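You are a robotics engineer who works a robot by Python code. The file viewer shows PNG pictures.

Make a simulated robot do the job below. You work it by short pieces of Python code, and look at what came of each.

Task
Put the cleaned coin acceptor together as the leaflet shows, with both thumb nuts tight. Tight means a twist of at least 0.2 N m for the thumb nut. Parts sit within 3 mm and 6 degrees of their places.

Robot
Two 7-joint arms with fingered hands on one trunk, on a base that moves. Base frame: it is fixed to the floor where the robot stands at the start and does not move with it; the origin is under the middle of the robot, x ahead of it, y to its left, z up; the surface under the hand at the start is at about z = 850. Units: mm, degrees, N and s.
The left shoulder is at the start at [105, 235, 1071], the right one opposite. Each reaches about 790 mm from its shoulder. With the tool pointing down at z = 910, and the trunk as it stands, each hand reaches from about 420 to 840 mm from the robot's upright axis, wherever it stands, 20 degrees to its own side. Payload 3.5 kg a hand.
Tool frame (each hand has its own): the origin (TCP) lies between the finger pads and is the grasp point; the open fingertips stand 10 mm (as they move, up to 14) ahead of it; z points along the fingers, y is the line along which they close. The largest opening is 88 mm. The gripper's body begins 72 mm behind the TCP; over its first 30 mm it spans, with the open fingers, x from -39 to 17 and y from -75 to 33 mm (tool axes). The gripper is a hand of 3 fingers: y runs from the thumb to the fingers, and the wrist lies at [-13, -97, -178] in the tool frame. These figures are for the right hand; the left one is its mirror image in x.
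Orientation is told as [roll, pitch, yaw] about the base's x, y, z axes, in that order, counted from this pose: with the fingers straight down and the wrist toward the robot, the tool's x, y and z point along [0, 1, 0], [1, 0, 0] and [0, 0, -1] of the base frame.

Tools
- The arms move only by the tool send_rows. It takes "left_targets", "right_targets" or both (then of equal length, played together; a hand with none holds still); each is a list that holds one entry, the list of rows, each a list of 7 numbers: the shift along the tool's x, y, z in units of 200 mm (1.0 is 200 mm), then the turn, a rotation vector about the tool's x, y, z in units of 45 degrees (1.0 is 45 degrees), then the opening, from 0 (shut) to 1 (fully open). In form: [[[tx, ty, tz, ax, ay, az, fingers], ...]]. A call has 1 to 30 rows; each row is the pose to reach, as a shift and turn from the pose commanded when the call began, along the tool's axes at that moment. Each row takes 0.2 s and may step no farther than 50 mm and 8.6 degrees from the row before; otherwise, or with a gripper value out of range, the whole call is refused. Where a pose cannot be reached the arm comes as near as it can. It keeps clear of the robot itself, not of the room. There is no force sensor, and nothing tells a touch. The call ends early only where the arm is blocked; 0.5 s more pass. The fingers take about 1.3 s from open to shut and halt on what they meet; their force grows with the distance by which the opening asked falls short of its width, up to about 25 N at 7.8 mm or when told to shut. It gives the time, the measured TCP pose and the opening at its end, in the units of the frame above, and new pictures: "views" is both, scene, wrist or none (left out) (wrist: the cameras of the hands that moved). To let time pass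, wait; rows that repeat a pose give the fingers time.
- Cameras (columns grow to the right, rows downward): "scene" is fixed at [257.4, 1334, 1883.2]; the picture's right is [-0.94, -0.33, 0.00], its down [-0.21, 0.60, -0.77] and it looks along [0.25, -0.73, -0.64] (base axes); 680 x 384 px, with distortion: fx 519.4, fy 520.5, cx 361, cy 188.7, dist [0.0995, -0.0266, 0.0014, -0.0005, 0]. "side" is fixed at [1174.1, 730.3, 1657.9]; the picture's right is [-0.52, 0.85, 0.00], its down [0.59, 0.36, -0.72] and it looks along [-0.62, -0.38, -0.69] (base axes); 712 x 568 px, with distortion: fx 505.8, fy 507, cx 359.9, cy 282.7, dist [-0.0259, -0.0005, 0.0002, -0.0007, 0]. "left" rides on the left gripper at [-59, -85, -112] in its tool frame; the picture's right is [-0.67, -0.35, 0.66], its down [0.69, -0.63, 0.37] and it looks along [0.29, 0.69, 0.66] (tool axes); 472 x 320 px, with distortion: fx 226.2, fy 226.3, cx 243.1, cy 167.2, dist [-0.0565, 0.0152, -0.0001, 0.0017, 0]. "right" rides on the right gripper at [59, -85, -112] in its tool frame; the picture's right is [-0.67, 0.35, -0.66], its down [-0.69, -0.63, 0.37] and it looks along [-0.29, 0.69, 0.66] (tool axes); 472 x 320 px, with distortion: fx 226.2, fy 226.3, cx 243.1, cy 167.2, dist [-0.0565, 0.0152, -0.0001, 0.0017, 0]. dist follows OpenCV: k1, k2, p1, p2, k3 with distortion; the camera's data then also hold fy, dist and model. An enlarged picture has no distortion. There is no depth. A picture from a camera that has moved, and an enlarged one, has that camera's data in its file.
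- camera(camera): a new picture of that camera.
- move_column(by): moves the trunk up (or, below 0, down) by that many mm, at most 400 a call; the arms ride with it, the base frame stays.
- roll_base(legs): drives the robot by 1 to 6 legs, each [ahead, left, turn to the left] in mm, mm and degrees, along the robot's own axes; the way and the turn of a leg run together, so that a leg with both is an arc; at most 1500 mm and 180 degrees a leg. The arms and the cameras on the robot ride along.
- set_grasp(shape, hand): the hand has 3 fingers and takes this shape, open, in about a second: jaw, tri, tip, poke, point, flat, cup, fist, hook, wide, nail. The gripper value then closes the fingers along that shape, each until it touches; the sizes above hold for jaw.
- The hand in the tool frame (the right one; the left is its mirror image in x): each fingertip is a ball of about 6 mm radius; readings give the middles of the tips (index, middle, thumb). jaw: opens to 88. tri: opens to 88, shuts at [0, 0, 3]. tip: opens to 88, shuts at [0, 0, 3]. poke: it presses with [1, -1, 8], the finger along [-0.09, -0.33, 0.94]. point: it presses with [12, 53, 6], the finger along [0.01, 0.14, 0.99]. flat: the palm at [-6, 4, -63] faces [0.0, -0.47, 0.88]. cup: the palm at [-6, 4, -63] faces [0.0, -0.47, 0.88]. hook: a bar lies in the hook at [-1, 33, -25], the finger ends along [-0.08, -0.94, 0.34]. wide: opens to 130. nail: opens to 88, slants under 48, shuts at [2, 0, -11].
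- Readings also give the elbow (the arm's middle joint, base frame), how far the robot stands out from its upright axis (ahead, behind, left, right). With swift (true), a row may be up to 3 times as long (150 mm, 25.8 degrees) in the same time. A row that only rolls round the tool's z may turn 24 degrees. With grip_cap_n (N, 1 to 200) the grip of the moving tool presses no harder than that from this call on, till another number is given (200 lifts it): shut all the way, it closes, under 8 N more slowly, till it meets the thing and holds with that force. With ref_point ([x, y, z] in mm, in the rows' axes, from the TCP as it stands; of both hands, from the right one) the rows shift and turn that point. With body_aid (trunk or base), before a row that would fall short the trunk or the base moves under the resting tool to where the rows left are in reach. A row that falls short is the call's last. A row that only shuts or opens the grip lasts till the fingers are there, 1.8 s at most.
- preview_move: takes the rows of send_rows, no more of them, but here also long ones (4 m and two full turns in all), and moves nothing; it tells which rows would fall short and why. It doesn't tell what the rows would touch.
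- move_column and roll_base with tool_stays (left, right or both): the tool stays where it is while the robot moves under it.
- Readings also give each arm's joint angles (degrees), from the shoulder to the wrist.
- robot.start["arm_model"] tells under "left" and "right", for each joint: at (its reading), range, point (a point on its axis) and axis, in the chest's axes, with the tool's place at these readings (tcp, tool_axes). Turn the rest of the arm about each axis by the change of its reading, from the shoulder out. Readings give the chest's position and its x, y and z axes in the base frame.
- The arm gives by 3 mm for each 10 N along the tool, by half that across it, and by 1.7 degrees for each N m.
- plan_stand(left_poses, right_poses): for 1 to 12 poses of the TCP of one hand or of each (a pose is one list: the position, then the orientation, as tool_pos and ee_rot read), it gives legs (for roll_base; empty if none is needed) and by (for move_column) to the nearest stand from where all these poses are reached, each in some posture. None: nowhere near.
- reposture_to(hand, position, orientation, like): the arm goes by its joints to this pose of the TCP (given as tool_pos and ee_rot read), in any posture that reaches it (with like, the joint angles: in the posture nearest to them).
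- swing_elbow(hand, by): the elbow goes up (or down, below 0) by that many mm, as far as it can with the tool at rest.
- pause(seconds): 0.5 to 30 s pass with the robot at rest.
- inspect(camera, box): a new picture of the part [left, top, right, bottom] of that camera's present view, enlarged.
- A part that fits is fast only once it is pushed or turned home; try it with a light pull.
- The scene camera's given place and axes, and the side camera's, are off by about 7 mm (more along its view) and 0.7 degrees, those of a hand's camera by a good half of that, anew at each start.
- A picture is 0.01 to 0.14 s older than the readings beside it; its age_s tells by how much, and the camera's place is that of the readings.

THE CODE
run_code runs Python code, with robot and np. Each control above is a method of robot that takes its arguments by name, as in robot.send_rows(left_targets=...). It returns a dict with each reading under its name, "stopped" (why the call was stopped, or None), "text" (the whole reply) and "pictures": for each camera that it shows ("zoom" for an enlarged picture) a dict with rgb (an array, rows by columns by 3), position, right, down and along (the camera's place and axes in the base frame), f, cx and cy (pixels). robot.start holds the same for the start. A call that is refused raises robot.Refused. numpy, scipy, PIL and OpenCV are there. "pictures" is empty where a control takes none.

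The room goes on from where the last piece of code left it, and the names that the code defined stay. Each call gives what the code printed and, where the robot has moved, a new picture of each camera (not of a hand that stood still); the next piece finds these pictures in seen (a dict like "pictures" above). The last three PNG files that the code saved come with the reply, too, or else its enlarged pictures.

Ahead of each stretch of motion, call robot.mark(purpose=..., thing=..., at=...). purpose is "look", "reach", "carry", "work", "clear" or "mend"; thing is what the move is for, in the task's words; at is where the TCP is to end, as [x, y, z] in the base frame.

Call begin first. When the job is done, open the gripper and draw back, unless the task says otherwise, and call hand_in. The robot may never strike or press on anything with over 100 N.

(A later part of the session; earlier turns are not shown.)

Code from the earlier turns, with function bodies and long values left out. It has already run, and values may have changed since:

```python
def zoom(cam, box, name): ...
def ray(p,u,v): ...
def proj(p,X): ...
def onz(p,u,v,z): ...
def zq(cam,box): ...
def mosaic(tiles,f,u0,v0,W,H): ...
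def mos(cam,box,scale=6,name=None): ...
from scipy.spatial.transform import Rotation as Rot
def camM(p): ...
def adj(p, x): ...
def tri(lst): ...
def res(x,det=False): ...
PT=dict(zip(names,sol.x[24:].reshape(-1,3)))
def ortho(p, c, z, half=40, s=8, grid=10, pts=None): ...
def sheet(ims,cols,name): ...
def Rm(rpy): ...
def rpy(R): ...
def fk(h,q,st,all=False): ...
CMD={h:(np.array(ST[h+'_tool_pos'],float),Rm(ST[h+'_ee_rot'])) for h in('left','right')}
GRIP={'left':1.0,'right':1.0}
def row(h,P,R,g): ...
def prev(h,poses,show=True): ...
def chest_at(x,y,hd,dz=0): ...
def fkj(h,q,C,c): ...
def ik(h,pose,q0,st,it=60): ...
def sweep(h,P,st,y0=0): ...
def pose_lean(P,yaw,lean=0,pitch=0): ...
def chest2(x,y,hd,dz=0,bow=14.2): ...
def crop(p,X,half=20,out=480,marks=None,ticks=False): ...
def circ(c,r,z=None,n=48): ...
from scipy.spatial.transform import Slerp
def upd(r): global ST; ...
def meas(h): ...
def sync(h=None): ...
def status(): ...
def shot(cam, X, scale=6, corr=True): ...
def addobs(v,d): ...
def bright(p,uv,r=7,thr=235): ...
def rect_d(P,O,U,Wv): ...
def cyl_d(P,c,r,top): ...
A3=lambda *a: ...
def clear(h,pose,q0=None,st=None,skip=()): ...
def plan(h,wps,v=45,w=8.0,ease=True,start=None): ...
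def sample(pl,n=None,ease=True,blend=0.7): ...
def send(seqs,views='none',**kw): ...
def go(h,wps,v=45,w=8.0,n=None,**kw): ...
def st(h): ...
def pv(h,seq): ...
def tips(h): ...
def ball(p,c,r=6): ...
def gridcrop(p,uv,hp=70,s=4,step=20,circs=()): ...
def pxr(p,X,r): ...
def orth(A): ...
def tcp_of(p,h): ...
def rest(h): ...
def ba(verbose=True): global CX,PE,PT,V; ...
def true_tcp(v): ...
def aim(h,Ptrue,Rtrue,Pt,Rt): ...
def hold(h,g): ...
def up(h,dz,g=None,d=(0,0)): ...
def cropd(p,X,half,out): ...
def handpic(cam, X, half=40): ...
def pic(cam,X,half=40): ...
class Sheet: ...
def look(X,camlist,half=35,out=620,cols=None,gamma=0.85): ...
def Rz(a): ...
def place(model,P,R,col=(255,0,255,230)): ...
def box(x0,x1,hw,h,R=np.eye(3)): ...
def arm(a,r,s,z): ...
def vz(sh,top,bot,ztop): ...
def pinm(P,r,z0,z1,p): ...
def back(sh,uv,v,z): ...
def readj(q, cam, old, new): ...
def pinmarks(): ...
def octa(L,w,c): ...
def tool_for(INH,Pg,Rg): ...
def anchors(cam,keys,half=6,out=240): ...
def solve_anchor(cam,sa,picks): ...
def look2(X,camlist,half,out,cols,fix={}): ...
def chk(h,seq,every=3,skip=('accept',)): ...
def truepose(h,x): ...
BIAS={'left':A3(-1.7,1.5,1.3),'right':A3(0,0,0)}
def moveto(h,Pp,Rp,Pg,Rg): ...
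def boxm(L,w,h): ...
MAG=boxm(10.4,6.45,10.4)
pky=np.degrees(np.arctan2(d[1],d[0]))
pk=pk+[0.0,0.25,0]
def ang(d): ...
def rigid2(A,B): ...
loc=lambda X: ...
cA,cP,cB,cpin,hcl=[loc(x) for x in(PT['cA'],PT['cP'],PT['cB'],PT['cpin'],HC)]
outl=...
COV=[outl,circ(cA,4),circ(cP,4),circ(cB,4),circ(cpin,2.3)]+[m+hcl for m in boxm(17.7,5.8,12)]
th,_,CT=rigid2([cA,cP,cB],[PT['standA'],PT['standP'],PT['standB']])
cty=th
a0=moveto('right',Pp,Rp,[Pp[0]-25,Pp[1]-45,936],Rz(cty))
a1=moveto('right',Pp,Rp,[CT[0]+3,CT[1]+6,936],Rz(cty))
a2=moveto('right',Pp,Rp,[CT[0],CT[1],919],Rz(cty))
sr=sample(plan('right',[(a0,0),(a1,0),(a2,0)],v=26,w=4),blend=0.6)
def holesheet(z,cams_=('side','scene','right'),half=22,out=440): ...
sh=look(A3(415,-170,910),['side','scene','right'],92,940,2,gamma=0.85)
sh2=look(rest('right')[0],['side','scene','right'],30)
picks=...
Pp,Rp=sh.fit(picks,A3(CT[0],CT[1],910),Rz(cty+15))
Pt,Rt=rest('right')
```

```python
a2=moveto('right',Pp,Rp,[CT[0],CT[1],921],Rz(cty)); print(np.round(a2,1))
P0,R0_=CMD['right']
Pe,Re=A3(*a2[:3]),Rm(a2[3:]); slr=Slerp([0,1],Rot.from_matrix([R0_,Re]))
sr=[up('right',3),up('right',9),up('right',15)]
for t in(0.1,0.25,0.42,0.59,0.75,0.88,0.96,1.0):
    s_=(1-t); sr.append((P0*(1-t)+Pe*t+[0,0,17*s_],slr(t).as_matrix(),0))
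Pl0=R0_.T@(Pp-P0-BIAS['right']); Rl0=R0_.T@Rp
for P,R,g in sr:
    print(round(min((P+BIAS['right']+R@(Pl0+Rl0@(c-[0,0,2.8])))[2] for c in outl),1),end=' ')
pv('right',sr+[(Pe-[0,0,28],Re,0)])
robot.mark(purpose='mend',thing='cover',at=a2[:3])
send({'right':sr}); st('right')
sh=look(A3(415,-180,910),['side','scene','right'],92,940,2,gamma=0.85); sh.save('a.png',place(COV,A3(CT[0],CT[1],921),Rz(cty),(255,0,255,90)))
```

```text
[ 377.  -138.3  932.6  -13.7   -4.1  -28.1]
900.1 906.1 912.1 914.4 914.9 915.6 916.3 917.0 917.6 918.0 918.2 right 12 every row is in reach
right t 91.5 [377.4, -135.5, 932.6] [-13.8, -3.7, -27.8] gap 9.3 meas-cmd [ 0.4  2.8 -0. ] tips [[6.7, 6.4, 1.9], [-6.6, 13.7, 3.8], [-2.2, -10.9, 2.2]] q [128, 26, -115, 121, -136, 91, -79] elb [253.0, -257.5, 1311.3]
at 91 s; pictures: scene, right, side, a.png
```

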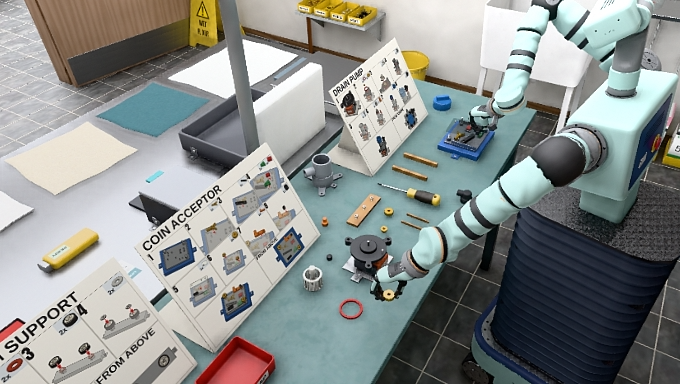

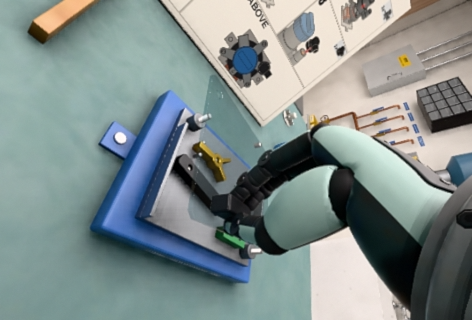

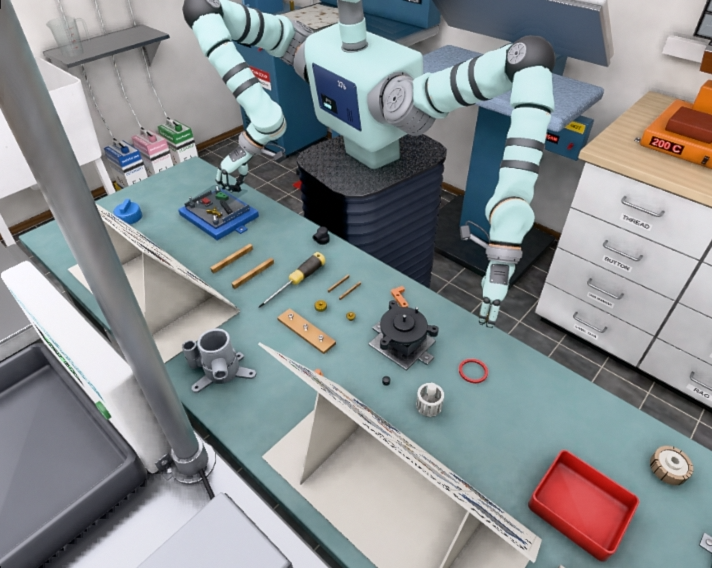

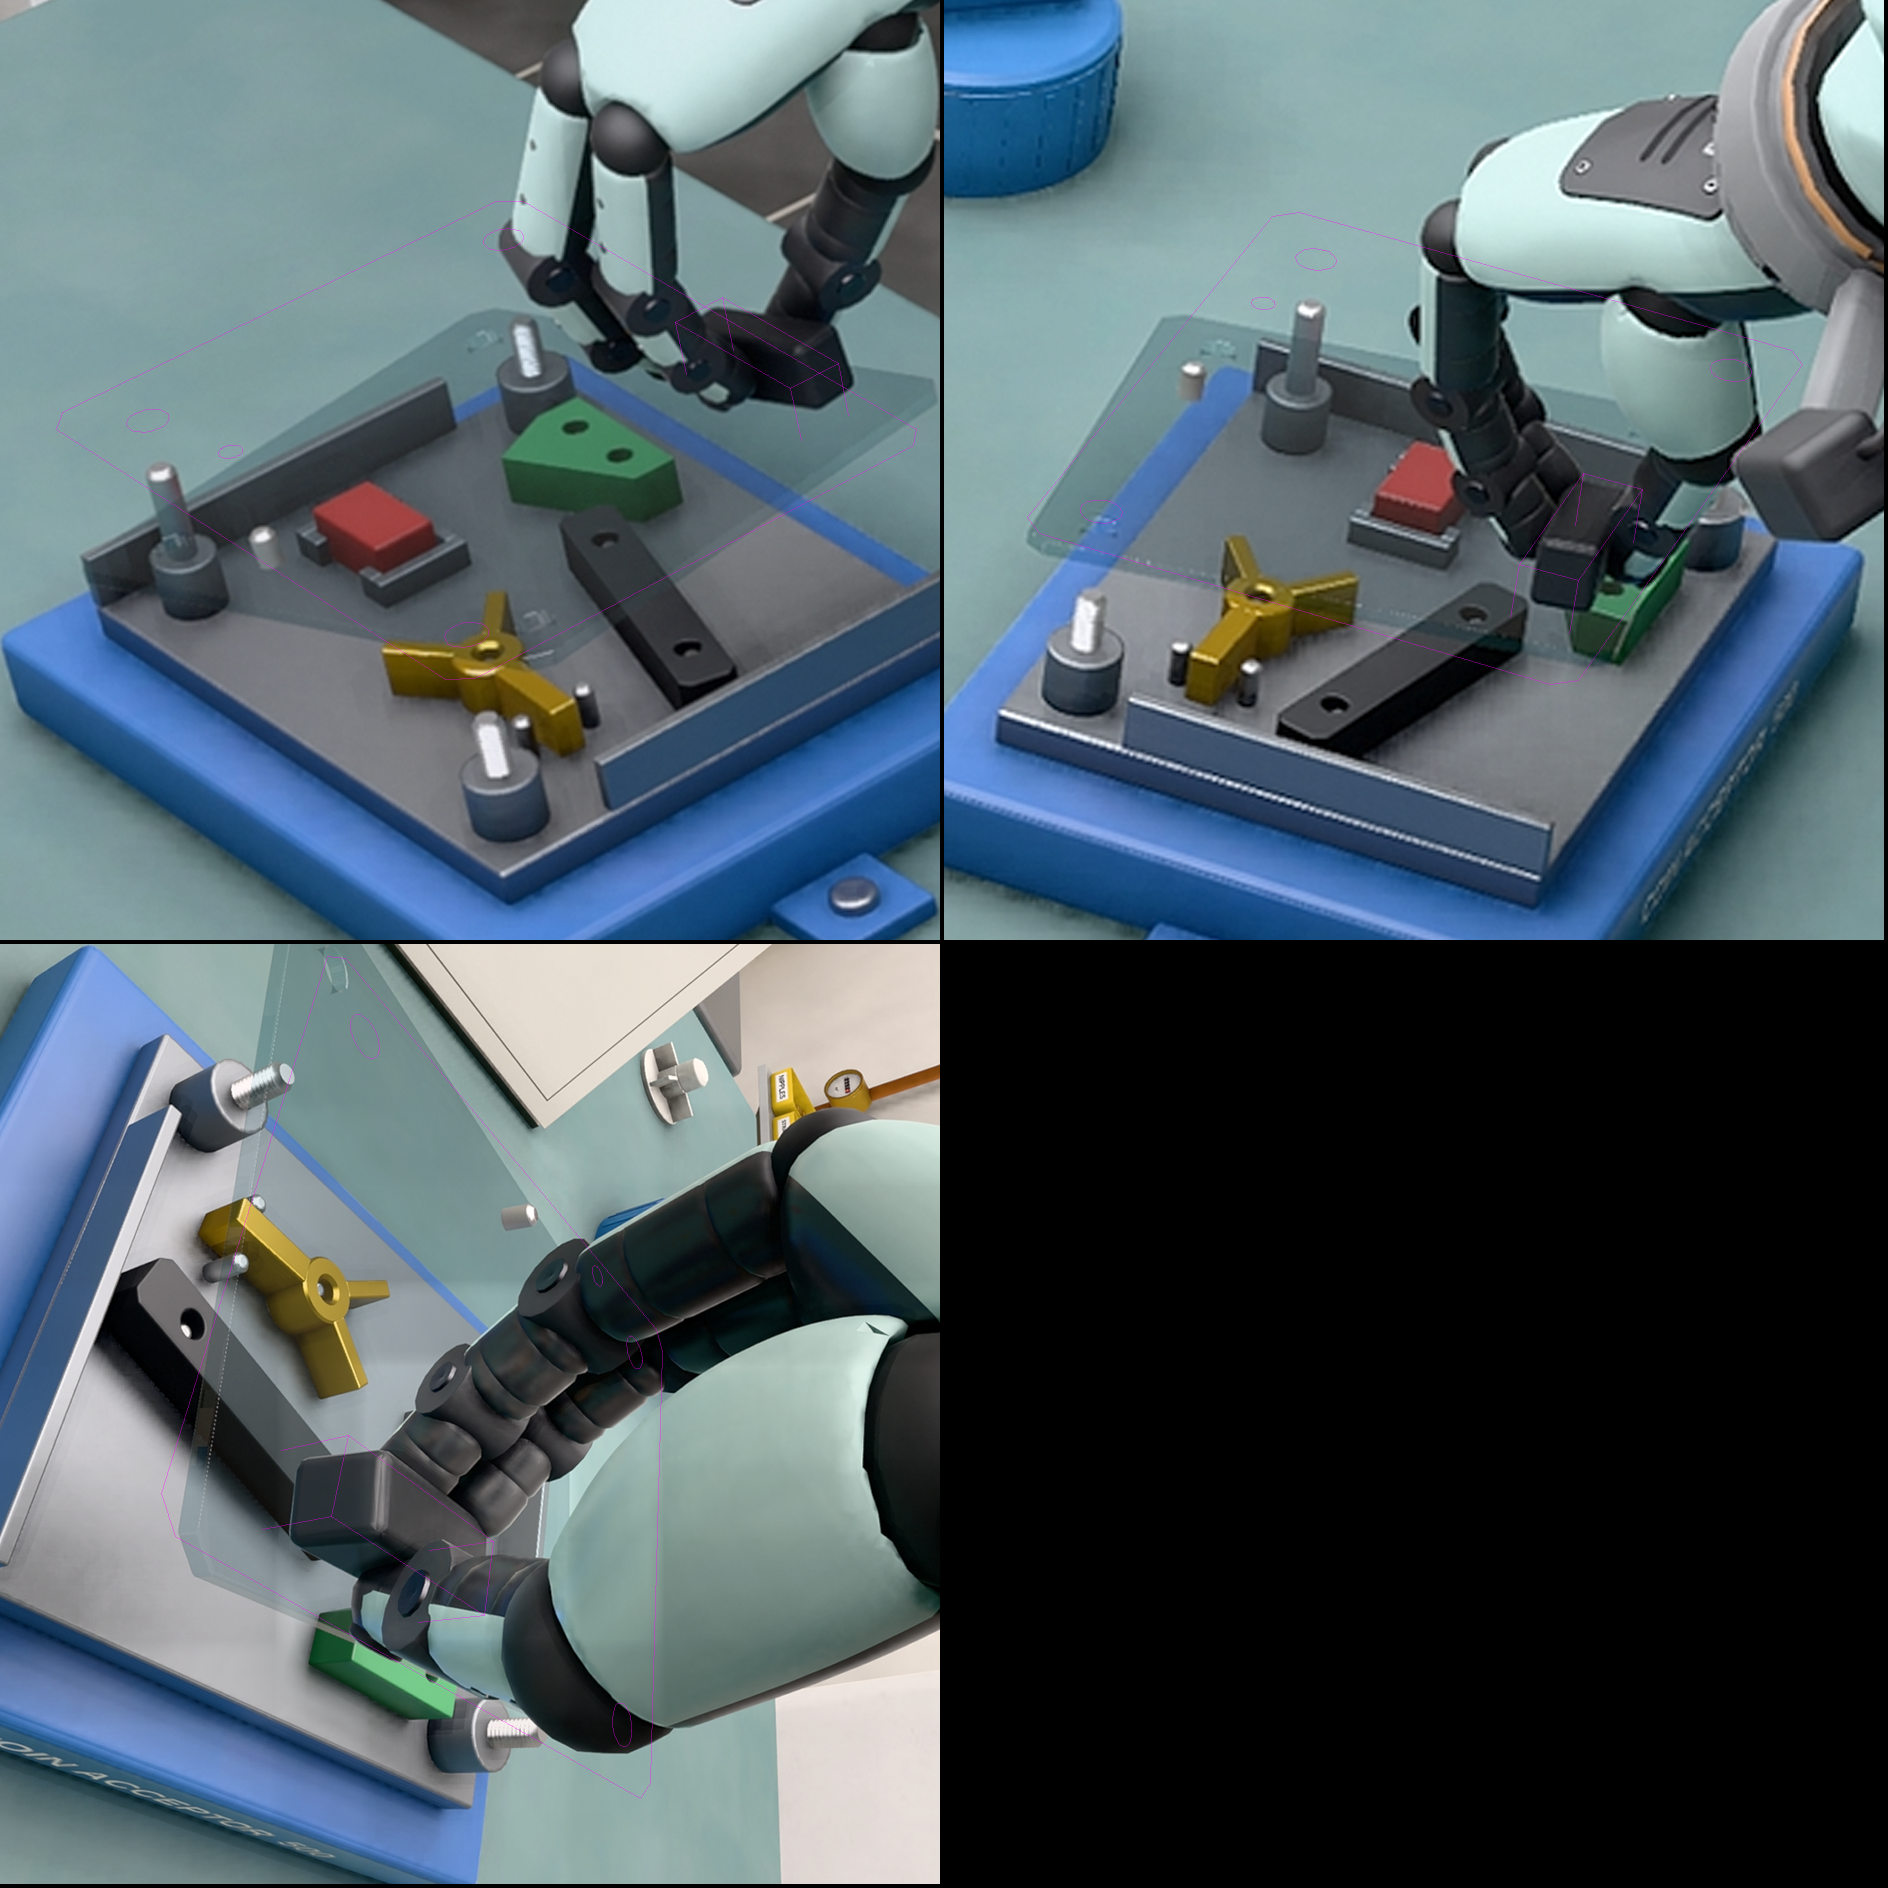

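```python
picks=[(cB,(484,340)),(cA,(539,618)),(cP,(178,544)),(cpin,(263,533)),(cP,(1218,347)),(cpin,(1192,368)),(cA,(1102,521)),(cA,(338,973)),(cpin,(533,1215)),(outl[6],(196,1537)),(outl[5],(207,1567))]
Pp,Rp=sh.fit(picks,Pp,Rp); sh.save('a.png',place(COV,Pp,Rp))
print([(Pp+Rp@(c-[0,0,2.8])).round(1).tolist() for c in outl[:8]])
for k in('post','studA','studB'): print(k,(Rp.T@(PT[k]-Pp)).round(1))
Pt,Rt=rest('right'); print('cover in tool',(Rt.T@(Pp+Rp@hcl-Pt)).round(1),Rot.from_matrix(Rt.T@Rp).as_euler('xyz',degrees=True).round(1))
sh2=Sheet([cropd(pic(c,X,25),X,25,560) for X in(PT['post']-[0,0,8],PT['studB']-[0,0,3]) for c in('side','scene','right')],3,0.8); sh2.save('b.png')
```

```text
fit [ 433.23 -180.6   914.21] rpy [  1.3  11.8 -90.4] res mm [0.4, 0.3, 1.1, 0.2, 0.0, 0.5, 0.8, 0.4, 0.6, 0.3, 1.3]
[[476.1, -102.6, 928.7], [474.0, -225.3, 903.1], [469.9, -229.1, 902.2], [366.7, -226.9, 900.1], [363.1, -222.9, 900.8], [365.1, -100.3, 926.4], [369.1, -96.7, 927.2], [472.2, -98.7, 929.4]]
post [51.3 13.2  5.6]
studA [-48.6  33.1 -23.4]
studB [ 39.9 -72.2  -2.5]
cover in tool [ 0.8 -2.2 -1.6] [-175.3  -25.7  151. ]
at 91 s; pictures: a.png, b.png
```

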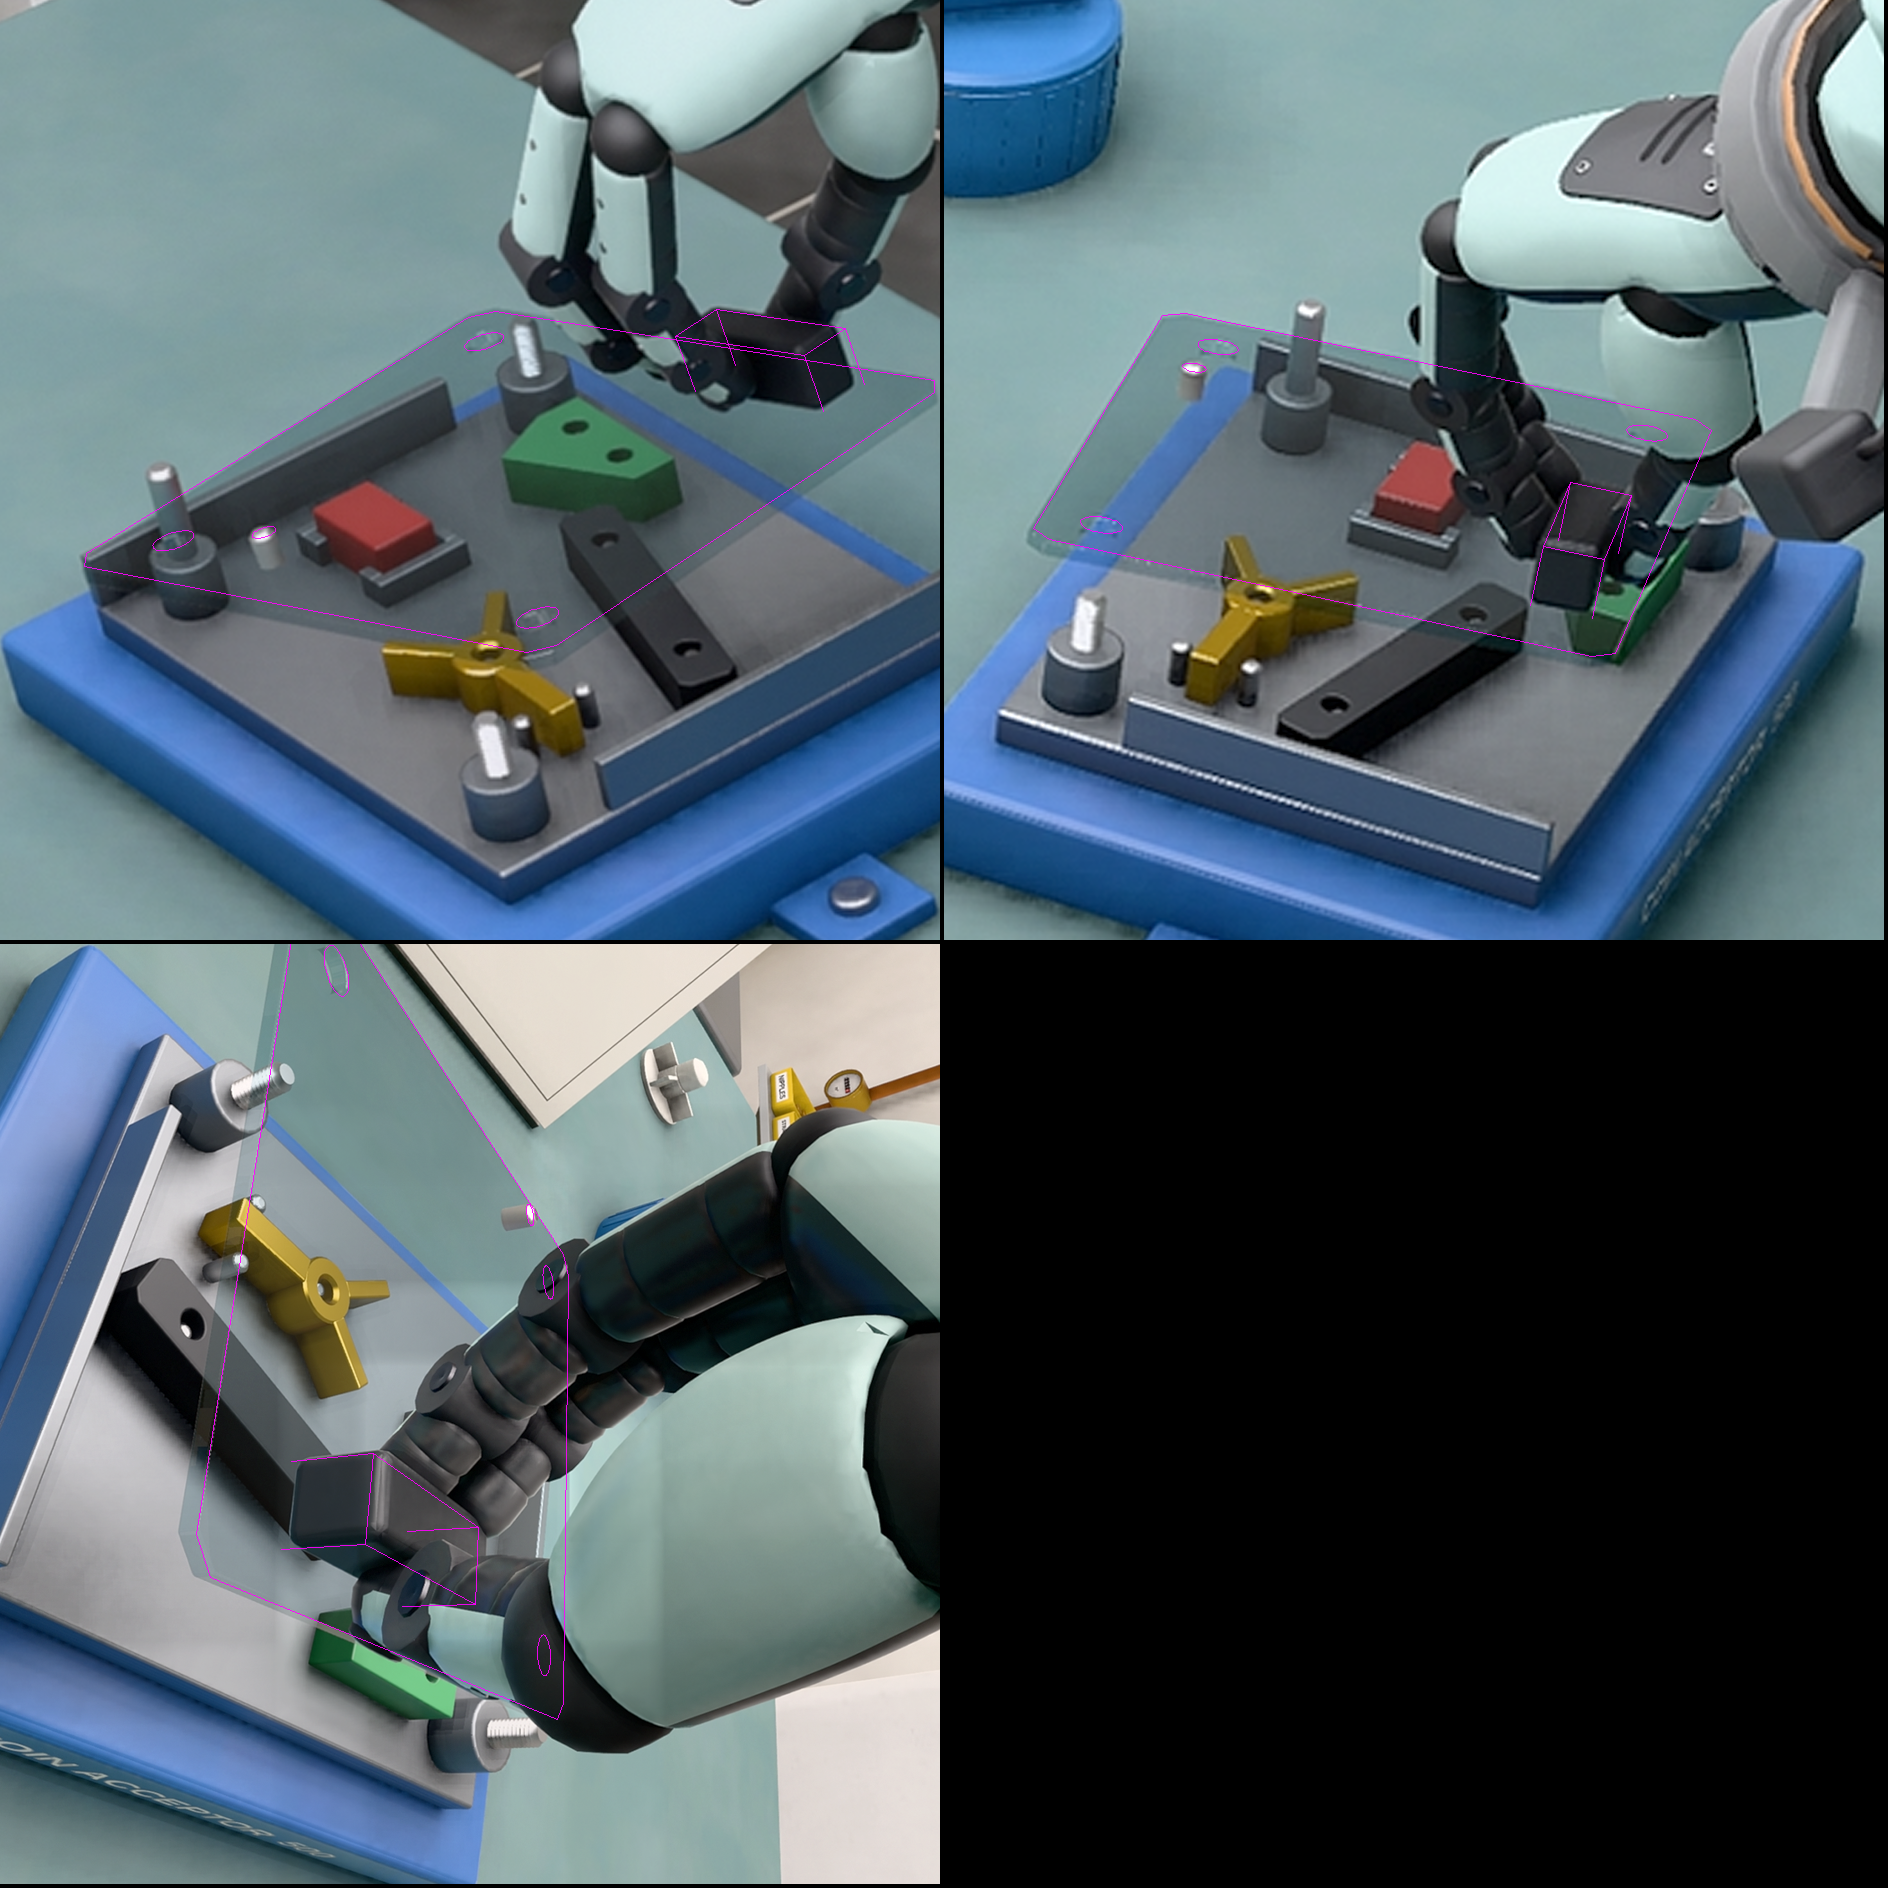

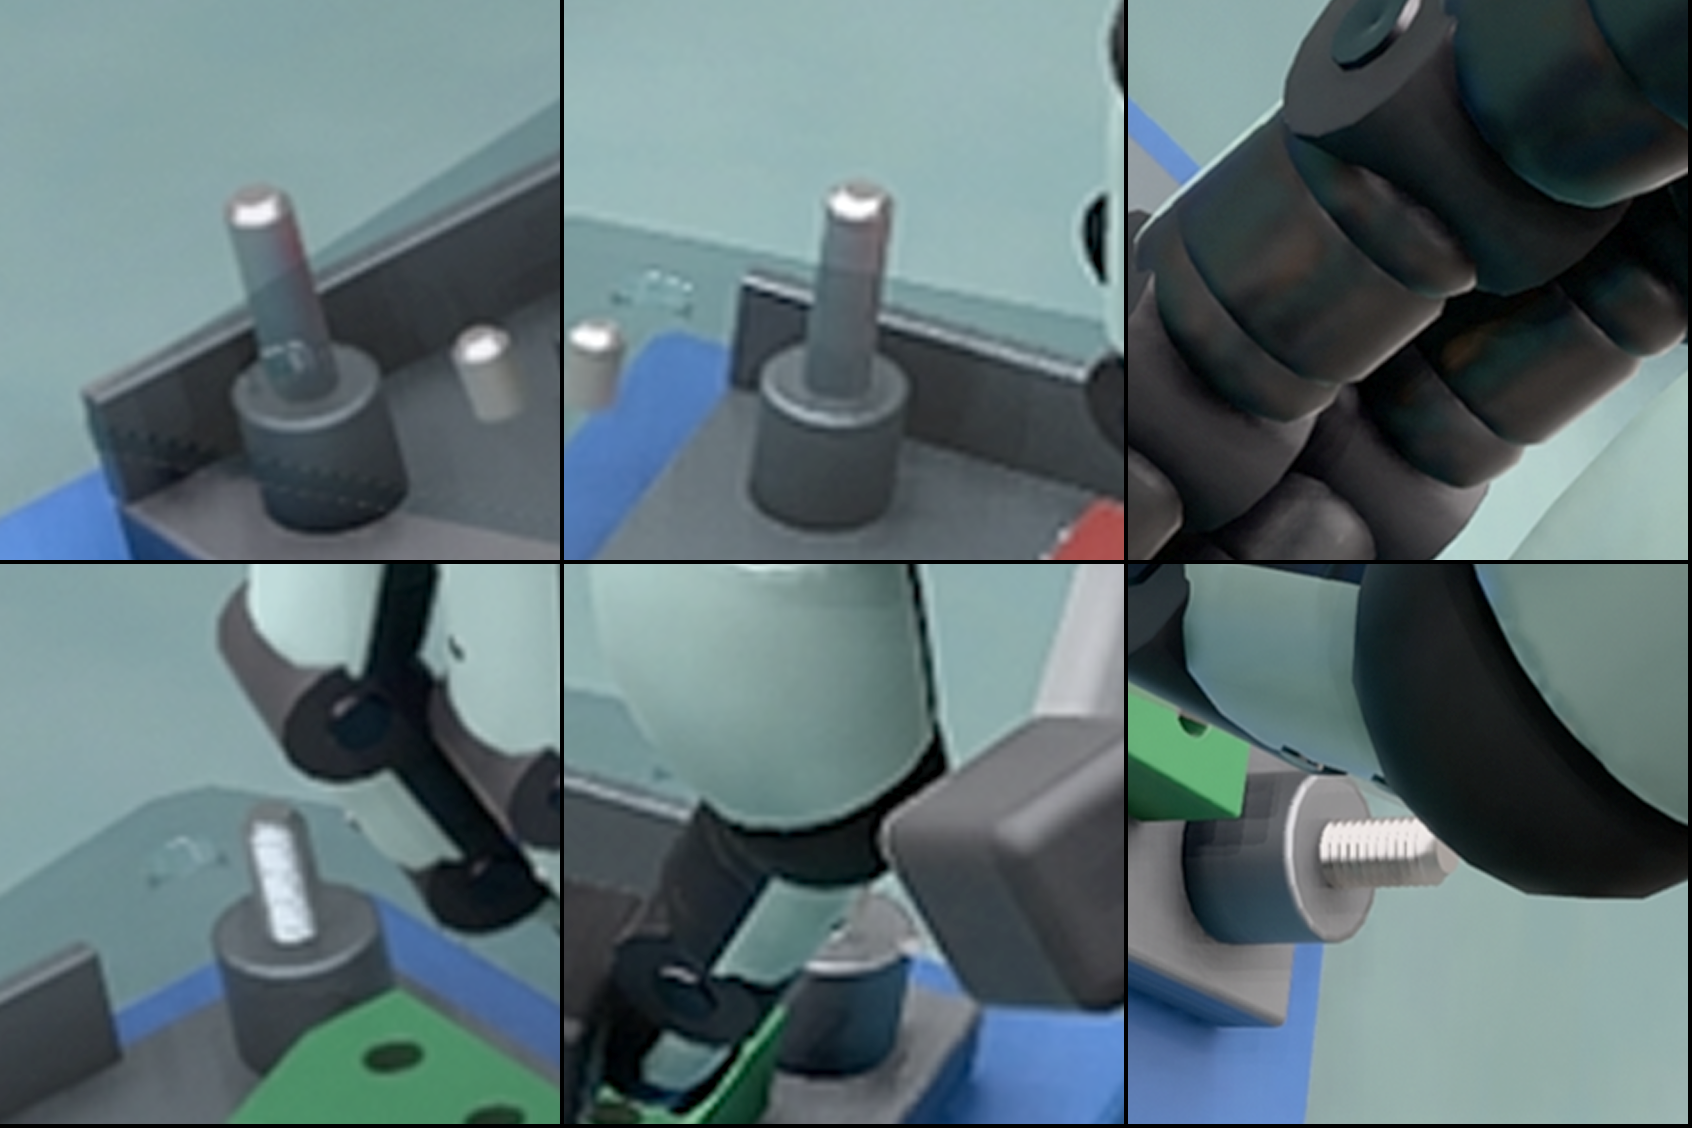

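```python
robot.mark(purpose='mend',thing='cover',at=[379,-131,906])
send({'right':[up('right',z,d=d) for z,d in((-2,(0.5,2)),(-6,(1,4)),(-11,(1.5,5.5)),(-16,(1.5,6)),(-20,(1.5,6)),(-23,(1.5,6)),(-25,(1.5,6)))]}); st('right')
sh=look(A3(415,-175,900),['side','scene','right'],92,940,2,gamma=0.85); sh.save('a.png')
```

```text
right t 93.2 [378.9, -130.5, 911.1] [-14.1, -4.1, -27.6] gap 10.7 meas-cmd [0.4 1.8 3.5] tips [[5.0, 6.7, 1.5], [-8.7, 11.5, 2.1], [-0.7, -11.5, 2.2]] q [124, 22, -116, 119, -140, 92, -78] elb [262.6, -248.3, 1290.2]
at 93 s; pictures: scene, right, side, a.png
```

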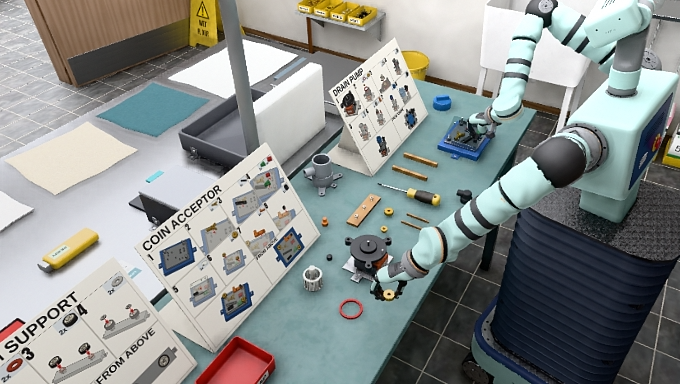

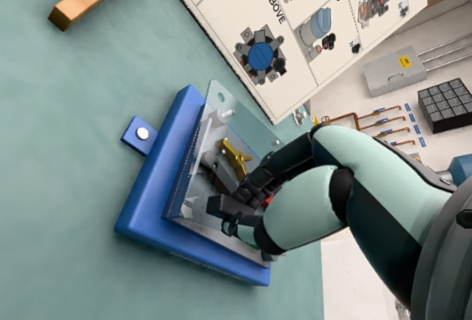

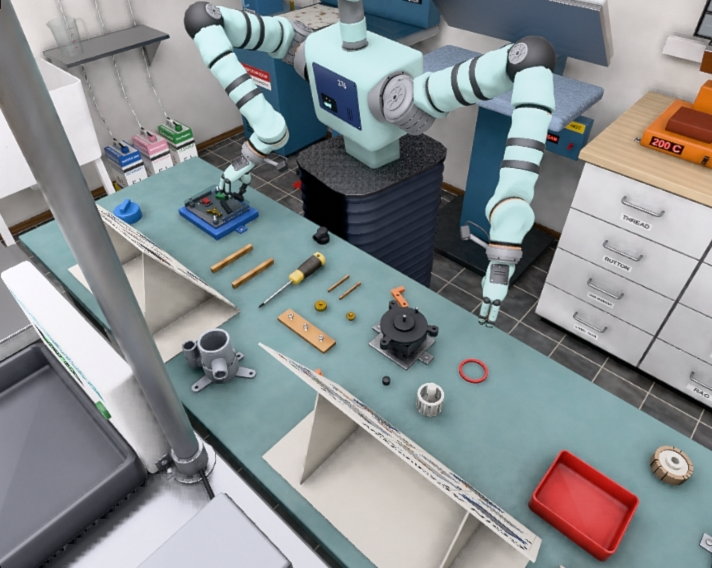

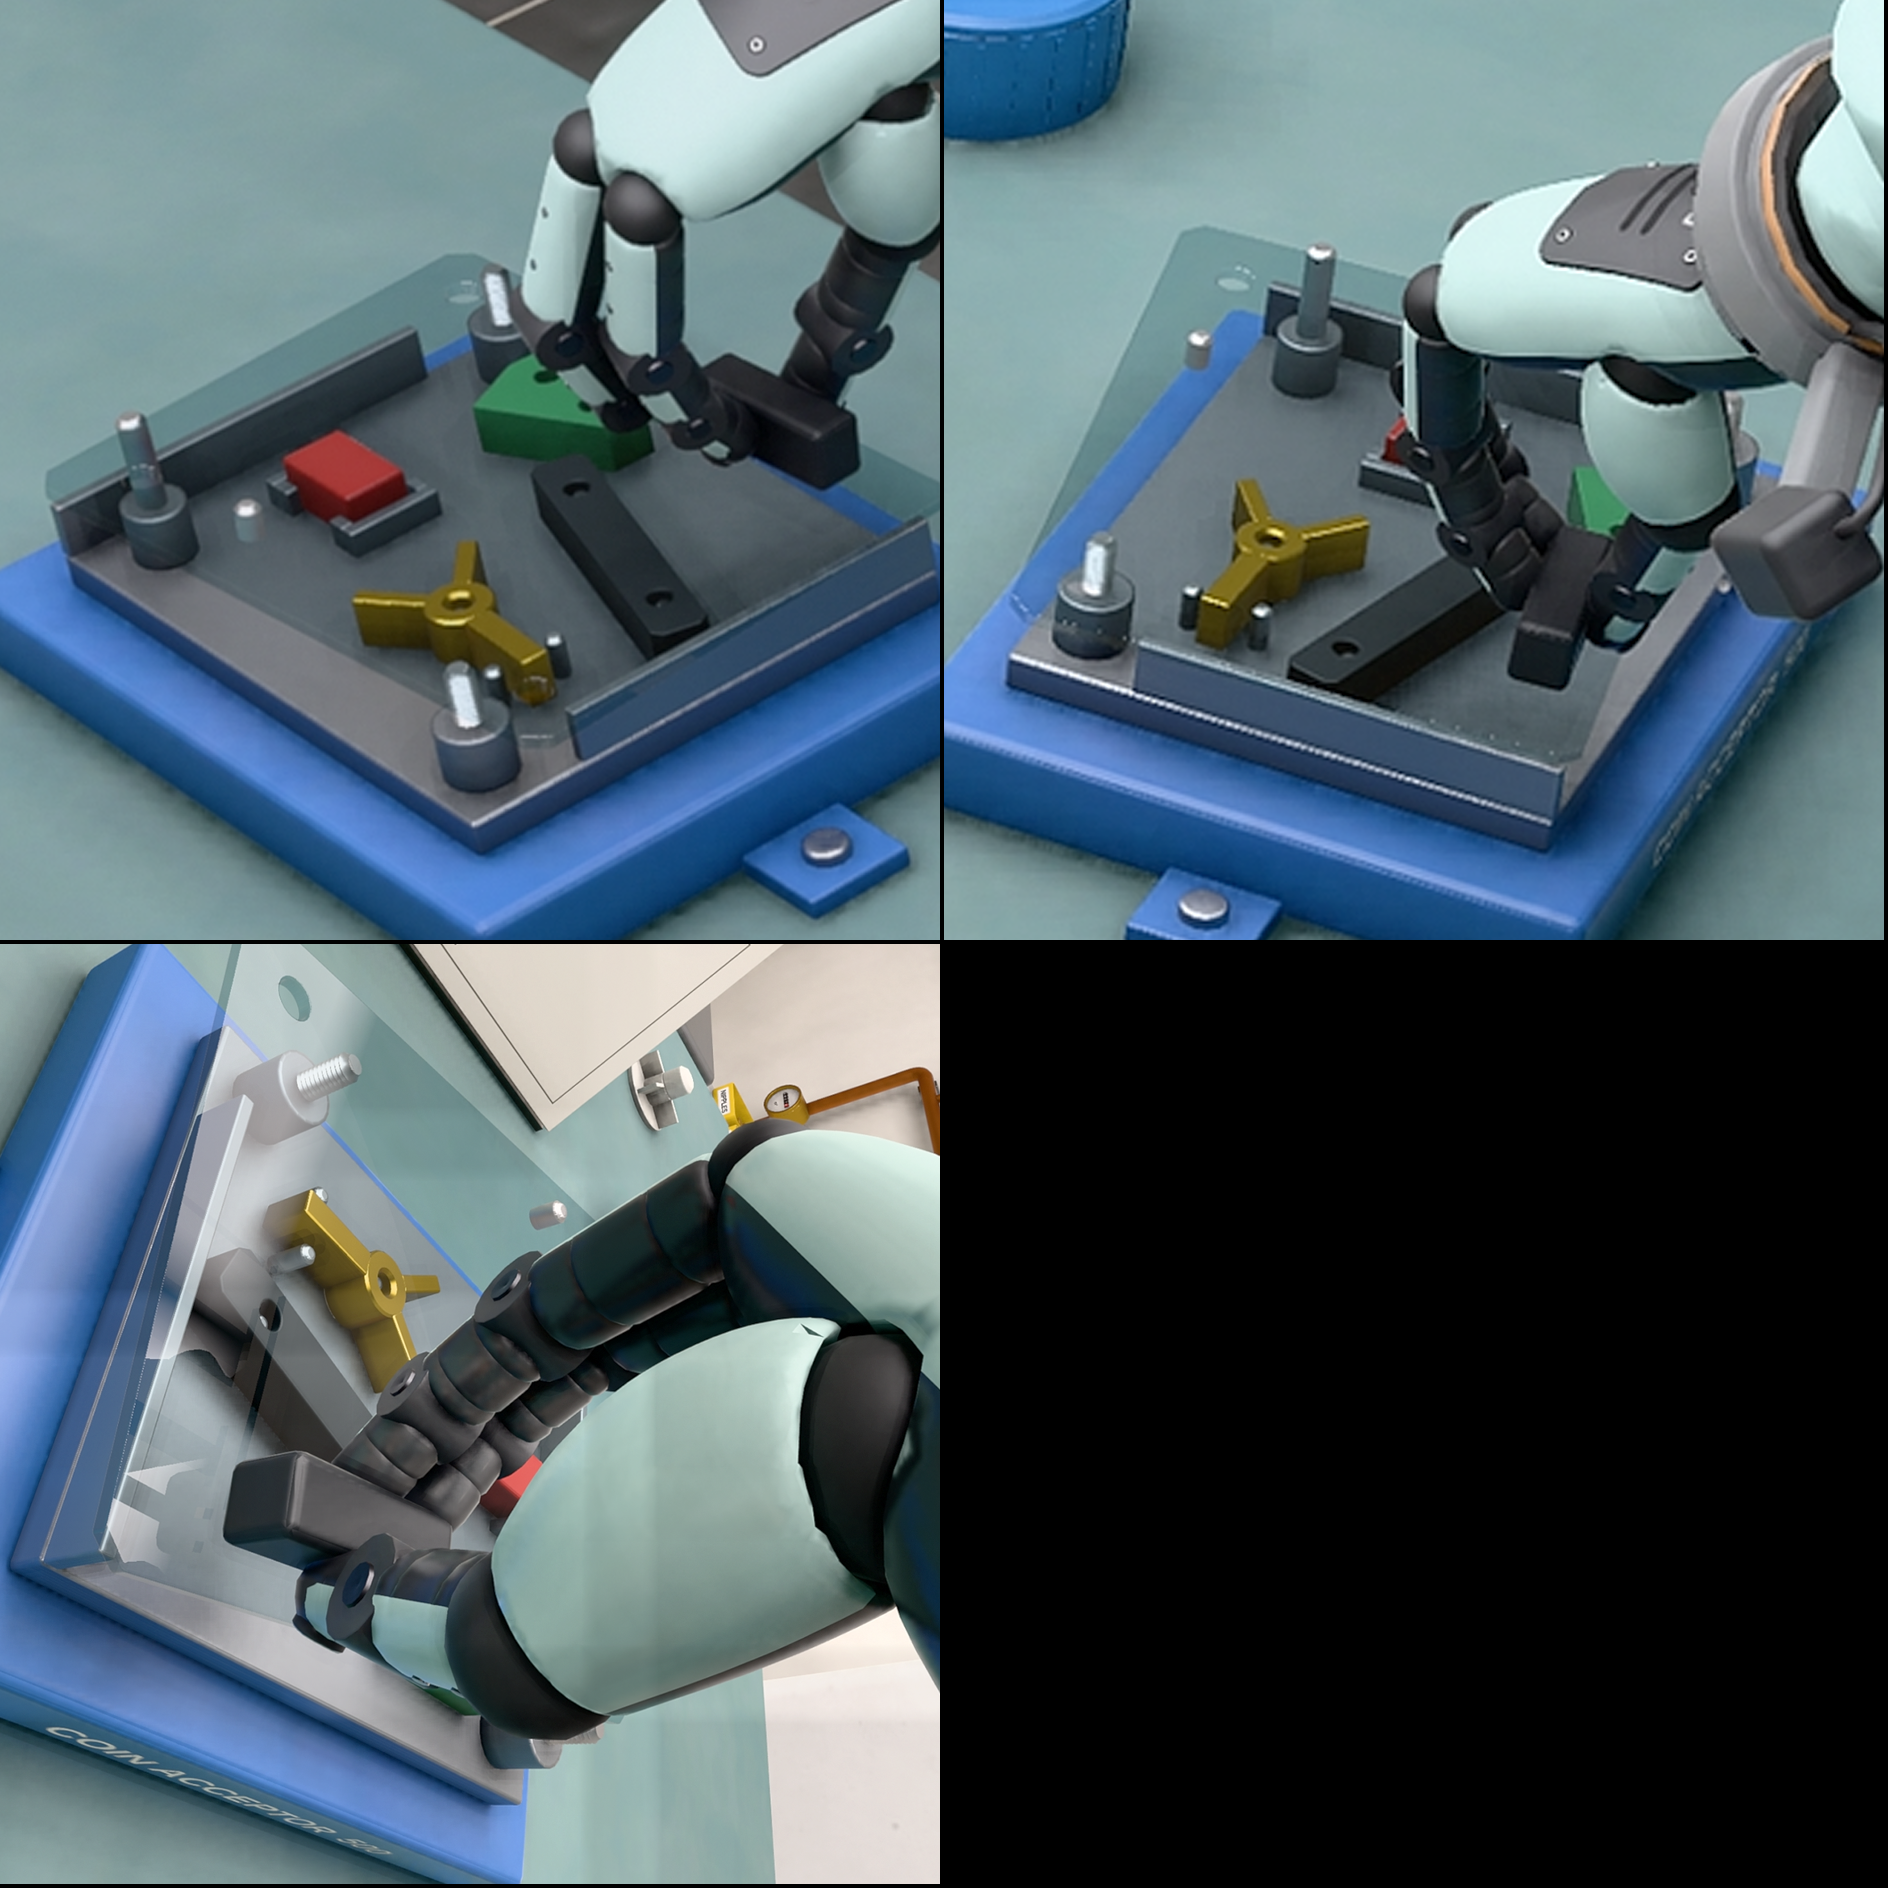

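```python
import inspect as _i
status()
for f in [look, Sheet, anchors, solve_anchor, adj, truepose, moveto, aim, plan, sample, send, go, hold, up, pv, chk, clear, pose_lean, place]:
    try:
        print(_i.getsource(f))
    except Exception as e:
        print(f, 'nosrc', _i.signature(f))
print(PT)
print(CMD, GRIP, BIAS)
```

```text
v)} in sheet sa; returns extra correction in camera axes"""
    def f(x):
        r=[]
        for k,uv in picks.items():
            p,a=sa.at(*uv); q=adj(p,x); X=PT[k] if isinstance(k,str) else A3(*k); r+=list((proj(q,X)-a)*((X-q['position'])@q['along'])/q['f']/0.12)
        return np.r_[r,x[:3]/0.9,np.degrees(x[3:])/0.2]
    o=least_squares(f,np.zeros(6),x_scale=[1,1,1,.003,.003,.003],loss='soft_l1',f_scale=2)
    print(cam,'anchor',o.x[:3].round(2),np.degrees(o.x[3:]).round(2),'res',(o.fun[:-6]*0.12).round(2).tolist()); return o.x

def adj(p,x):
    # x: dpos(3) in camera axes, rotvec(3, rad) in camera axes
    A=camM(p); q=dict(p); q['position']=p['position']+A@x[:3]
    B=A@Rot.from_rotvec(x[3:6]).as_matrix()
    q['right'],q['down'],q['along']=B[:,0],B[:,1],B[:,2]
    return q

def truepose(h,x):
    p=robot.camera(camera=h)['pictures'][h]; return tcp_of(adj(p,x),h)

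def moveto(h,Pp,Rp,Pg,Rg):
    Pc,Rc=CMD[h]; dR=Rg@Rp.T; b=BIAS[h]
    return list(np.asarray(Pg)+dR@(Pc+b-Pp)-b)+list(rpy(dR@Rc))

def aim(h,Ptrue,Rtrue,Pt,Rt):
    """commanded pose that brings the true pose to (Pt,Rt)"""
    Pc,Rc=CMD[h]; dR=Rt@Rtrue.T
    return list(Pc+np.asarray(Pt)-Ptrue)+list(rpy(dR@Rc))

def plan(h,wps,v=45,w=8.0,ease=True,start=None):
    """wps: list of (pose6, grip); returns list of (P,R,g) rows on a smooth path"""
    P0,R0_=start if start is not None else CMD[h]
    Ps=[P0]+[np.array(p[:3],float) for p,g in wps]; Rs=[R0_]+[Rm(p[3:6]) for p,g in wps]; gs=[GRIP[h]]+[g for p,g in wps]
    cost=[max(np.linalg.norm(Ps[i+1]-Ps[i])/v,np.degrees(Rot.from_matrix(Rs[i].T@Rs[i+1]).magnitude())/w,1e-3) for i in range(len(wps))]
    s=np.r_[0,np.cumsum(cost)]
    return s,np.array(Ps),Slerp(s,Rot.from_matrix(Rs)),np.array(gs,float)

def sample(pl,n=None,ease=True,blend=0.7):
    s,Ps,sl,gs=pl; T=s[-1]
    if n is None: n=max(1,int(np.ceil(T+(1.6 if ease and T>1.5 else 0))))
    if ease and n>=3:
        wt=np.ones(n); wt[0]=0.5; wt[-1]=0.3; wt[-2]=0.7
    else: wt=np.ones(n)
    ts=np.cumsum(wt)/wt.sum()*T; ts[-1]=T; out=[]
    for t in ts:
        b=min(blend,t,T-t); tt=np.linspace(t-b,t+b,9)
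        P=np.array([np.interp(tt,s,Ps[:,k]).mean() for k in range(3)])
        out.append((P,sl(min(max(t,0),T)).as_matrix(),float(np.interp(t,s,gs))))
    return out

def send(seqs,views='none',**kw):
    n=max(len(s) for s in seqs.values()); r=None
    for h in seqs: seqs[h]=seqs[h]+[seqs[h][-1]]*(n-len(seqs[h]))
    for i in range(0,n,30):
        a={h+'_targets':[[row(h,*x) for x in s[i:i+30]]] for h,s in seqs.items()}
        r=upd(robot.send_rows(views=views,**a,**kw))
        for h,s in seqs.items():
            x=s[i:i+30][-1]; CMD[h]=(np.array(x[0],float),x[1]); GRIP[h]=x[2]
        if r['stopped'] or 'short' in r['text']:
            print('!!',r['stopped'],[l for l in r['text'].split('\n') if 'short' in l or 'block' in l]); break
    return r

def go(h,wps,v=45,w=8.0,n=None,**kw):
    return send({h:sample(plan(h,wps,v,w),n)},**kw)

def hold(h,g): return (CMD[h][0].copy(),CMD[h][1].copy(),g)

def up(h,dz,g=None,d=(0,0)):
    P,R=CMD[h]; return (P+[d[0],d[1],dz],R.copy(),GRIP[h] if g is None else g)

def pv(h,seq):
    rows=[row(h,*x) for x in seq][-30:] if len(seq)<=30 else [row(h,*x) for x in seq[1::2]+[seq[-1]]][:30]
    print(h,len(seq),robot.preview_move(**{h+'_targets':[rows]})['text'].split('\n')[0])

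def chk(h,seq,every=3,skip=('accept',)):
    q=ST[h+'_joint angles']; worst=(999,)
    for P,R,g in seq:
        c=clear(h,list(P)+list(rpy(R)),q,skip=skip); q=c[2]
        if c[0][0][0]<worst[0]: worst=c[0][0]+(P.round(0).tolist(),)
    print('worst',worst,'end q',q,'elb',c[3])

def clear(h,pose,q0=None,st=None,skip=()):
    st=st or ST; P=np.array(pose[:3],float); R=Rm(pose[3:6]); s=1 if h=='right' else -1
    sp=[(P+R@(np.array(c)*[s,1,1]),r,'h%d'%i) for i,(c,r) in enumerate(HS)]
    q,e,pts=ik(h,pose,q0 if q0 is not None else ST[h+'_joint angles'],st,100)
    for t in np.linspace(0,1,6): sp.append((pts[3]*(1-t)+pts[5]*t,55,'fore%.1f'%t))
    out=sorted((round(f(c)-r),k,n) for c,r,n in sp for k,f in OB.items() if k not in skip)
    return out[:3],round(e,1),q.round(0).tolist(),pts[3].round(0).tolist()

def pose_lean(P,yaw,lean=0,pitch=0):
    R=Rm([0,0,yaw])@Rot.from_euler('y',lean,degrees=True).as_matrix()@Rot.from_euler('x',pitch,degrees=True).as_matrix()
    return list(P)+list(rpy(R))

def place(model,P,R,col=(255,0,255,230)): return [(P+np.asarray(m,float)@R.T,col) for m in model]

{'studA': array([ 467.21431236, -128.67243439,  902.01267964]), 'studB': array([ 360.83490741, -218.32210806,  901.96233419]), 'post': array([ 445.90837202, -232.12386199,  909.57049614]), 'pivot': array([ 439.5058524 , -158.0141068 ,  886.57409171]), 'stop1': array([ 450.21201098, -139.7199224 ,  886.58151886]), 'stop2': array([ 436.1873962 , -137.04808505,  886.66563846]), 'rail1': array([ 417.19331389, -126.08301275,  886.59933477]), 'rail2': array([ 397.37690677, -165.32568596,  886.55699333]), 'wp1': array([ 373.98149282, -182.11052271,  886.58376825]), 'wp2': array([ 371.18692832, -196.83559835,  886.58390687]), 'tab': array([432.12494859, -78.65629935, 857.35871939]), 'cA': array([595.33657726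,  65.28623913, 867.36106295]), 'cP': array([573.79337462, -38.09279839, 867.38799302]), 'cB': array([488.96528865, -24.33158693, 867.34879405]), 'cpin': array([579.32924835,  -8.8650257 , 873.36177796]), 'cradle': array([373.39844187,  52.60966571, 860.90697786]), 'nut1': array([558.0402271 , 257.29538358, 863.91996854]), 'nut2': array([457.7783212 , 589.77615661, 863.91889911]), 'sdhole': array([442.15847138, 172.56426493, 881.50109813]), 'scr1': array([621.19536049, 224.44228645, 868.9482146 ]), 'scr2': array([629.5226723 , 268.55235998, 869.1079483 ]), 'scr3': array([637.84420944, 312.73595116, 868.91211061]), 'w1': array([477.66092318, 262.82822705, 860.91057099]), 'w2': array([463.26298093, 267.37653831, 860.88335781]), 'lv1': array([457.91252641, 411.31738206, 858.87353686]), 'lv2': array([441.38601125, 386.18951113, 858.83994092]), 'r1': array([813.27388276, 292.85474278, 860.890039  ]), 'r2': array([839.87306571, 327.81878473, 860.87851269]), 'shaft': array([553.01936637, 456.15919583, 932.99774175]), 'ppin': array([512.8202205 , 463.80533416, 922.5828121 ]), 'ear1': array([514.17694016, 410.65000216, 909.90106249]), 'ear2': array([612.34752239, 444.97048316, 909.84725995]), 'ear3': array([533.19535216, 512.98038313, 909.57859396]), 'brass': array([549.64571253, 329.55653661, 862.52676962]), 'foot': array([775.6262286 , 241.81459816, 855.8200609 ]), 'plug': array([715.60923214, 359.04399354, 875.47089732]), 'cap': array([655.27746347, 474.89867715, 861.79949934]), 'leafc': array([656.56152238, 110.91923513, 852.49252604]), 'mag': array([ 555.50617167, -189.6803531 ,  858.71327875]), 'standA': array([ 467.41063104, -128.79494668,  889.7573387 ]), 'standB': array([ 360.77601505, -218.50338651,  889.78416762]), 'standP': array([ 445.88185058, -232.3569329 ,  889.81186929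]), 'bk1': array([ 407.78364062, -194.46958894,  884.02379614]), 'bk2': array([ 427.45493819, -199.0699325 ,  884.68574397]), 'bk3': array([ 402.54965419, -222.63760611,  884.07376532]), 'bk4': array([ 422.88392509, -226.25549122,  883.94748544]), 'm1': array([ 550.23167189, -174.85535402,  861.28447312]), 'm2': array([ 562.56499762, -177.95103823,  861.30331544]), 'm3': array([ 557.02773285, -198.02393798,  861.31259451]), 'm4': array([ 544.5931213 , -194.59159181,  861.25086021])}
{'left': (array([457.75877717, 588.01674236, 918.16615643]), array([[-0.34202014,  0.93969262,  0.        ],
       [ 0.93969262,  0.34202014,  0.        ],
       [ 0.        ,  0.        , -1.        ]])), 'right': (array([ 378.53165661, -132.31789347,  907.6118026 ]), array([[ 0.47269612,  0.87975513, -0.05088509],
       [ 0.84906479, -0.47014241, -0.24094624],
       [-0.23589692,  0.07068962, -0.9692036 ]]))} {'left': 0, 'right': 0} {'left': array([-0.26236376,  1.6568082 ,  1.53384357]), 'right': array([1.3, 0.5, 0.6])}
at 93 s; pictures: none, as the robot has not moved
```

```python
status()
print(cA,cP,cB,cpin,hcl,outl)
sh=look(A3(420,-180,900),['side','scene','right'],115,940,2); sh.save('a.png')
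```

```text
t 93.2 stopped None base [4.1, 46.9, -19.9] chest [16.0, 42.9, 1152.3]
left [457.2, 590.8, 918.6] [0.0, 0.2, 20.2] gap 18.6 tri tips [[-7.6, 13.5, 3.0], [6.4, 14.0, 2.6], [-0.2, -16.8, 1.7]] q [46.4, 133.2, -97.4, 109.0, 62.1, -5.9, 71.3] elb [179.3, 500.8, 1311.5]
right [378.9, -130.5, 911.1] [-14.1, -4.1, -27.6] gap 10.7 jaw tips [[5.0, 6.7, 1.5], [-8.7, 11.5, 2.1], [-0.7, -11.5, 2.2]] q [124.0, 22.3, -116.2, 118.7, -139.6, 91.7, -77.5] elb [262.6, -248.3, 1290.2]
[-7.07589753e+01  3.08192097e+01 -4.88705517e-03] [3.47904402e+01 2.75548782e+01 2.20430130e-02] [ 3.59685351e+01 -5.83740879e+01 -1.71559578e-02] [ 5.04540871 27.93130008  5.99582795] [-50.26636297 -56.56387048  12.86674127] [[-7.96044490e+01  4.23213758e+01  3.40499933e-02]
 [ 4.57351391e+01  4.09657722e+01  3.40499933e-02]
 [ 4.97026704e+01  3.68928499e+01  3.40499933e-02]
 [ 4.85992483e+01 -6.62659716e+01  3.40499933e-02]
 [ 4.45727123e+01 -6.99206957e+01  3.40499933e-02]
 [-8.06336653e+01 -6.87446888e+01  3.40499933e-02]
 [-8.43868702e+01 -6.47355177e+01  3.40499933e-02]
 [-8.35788905e+01  3.83712094e+01  3.40499933e-02]
 [-7.96044490e+01  4.23213758e+01  3.40499933e-02]]
at 93 s; pictures: a.png
```

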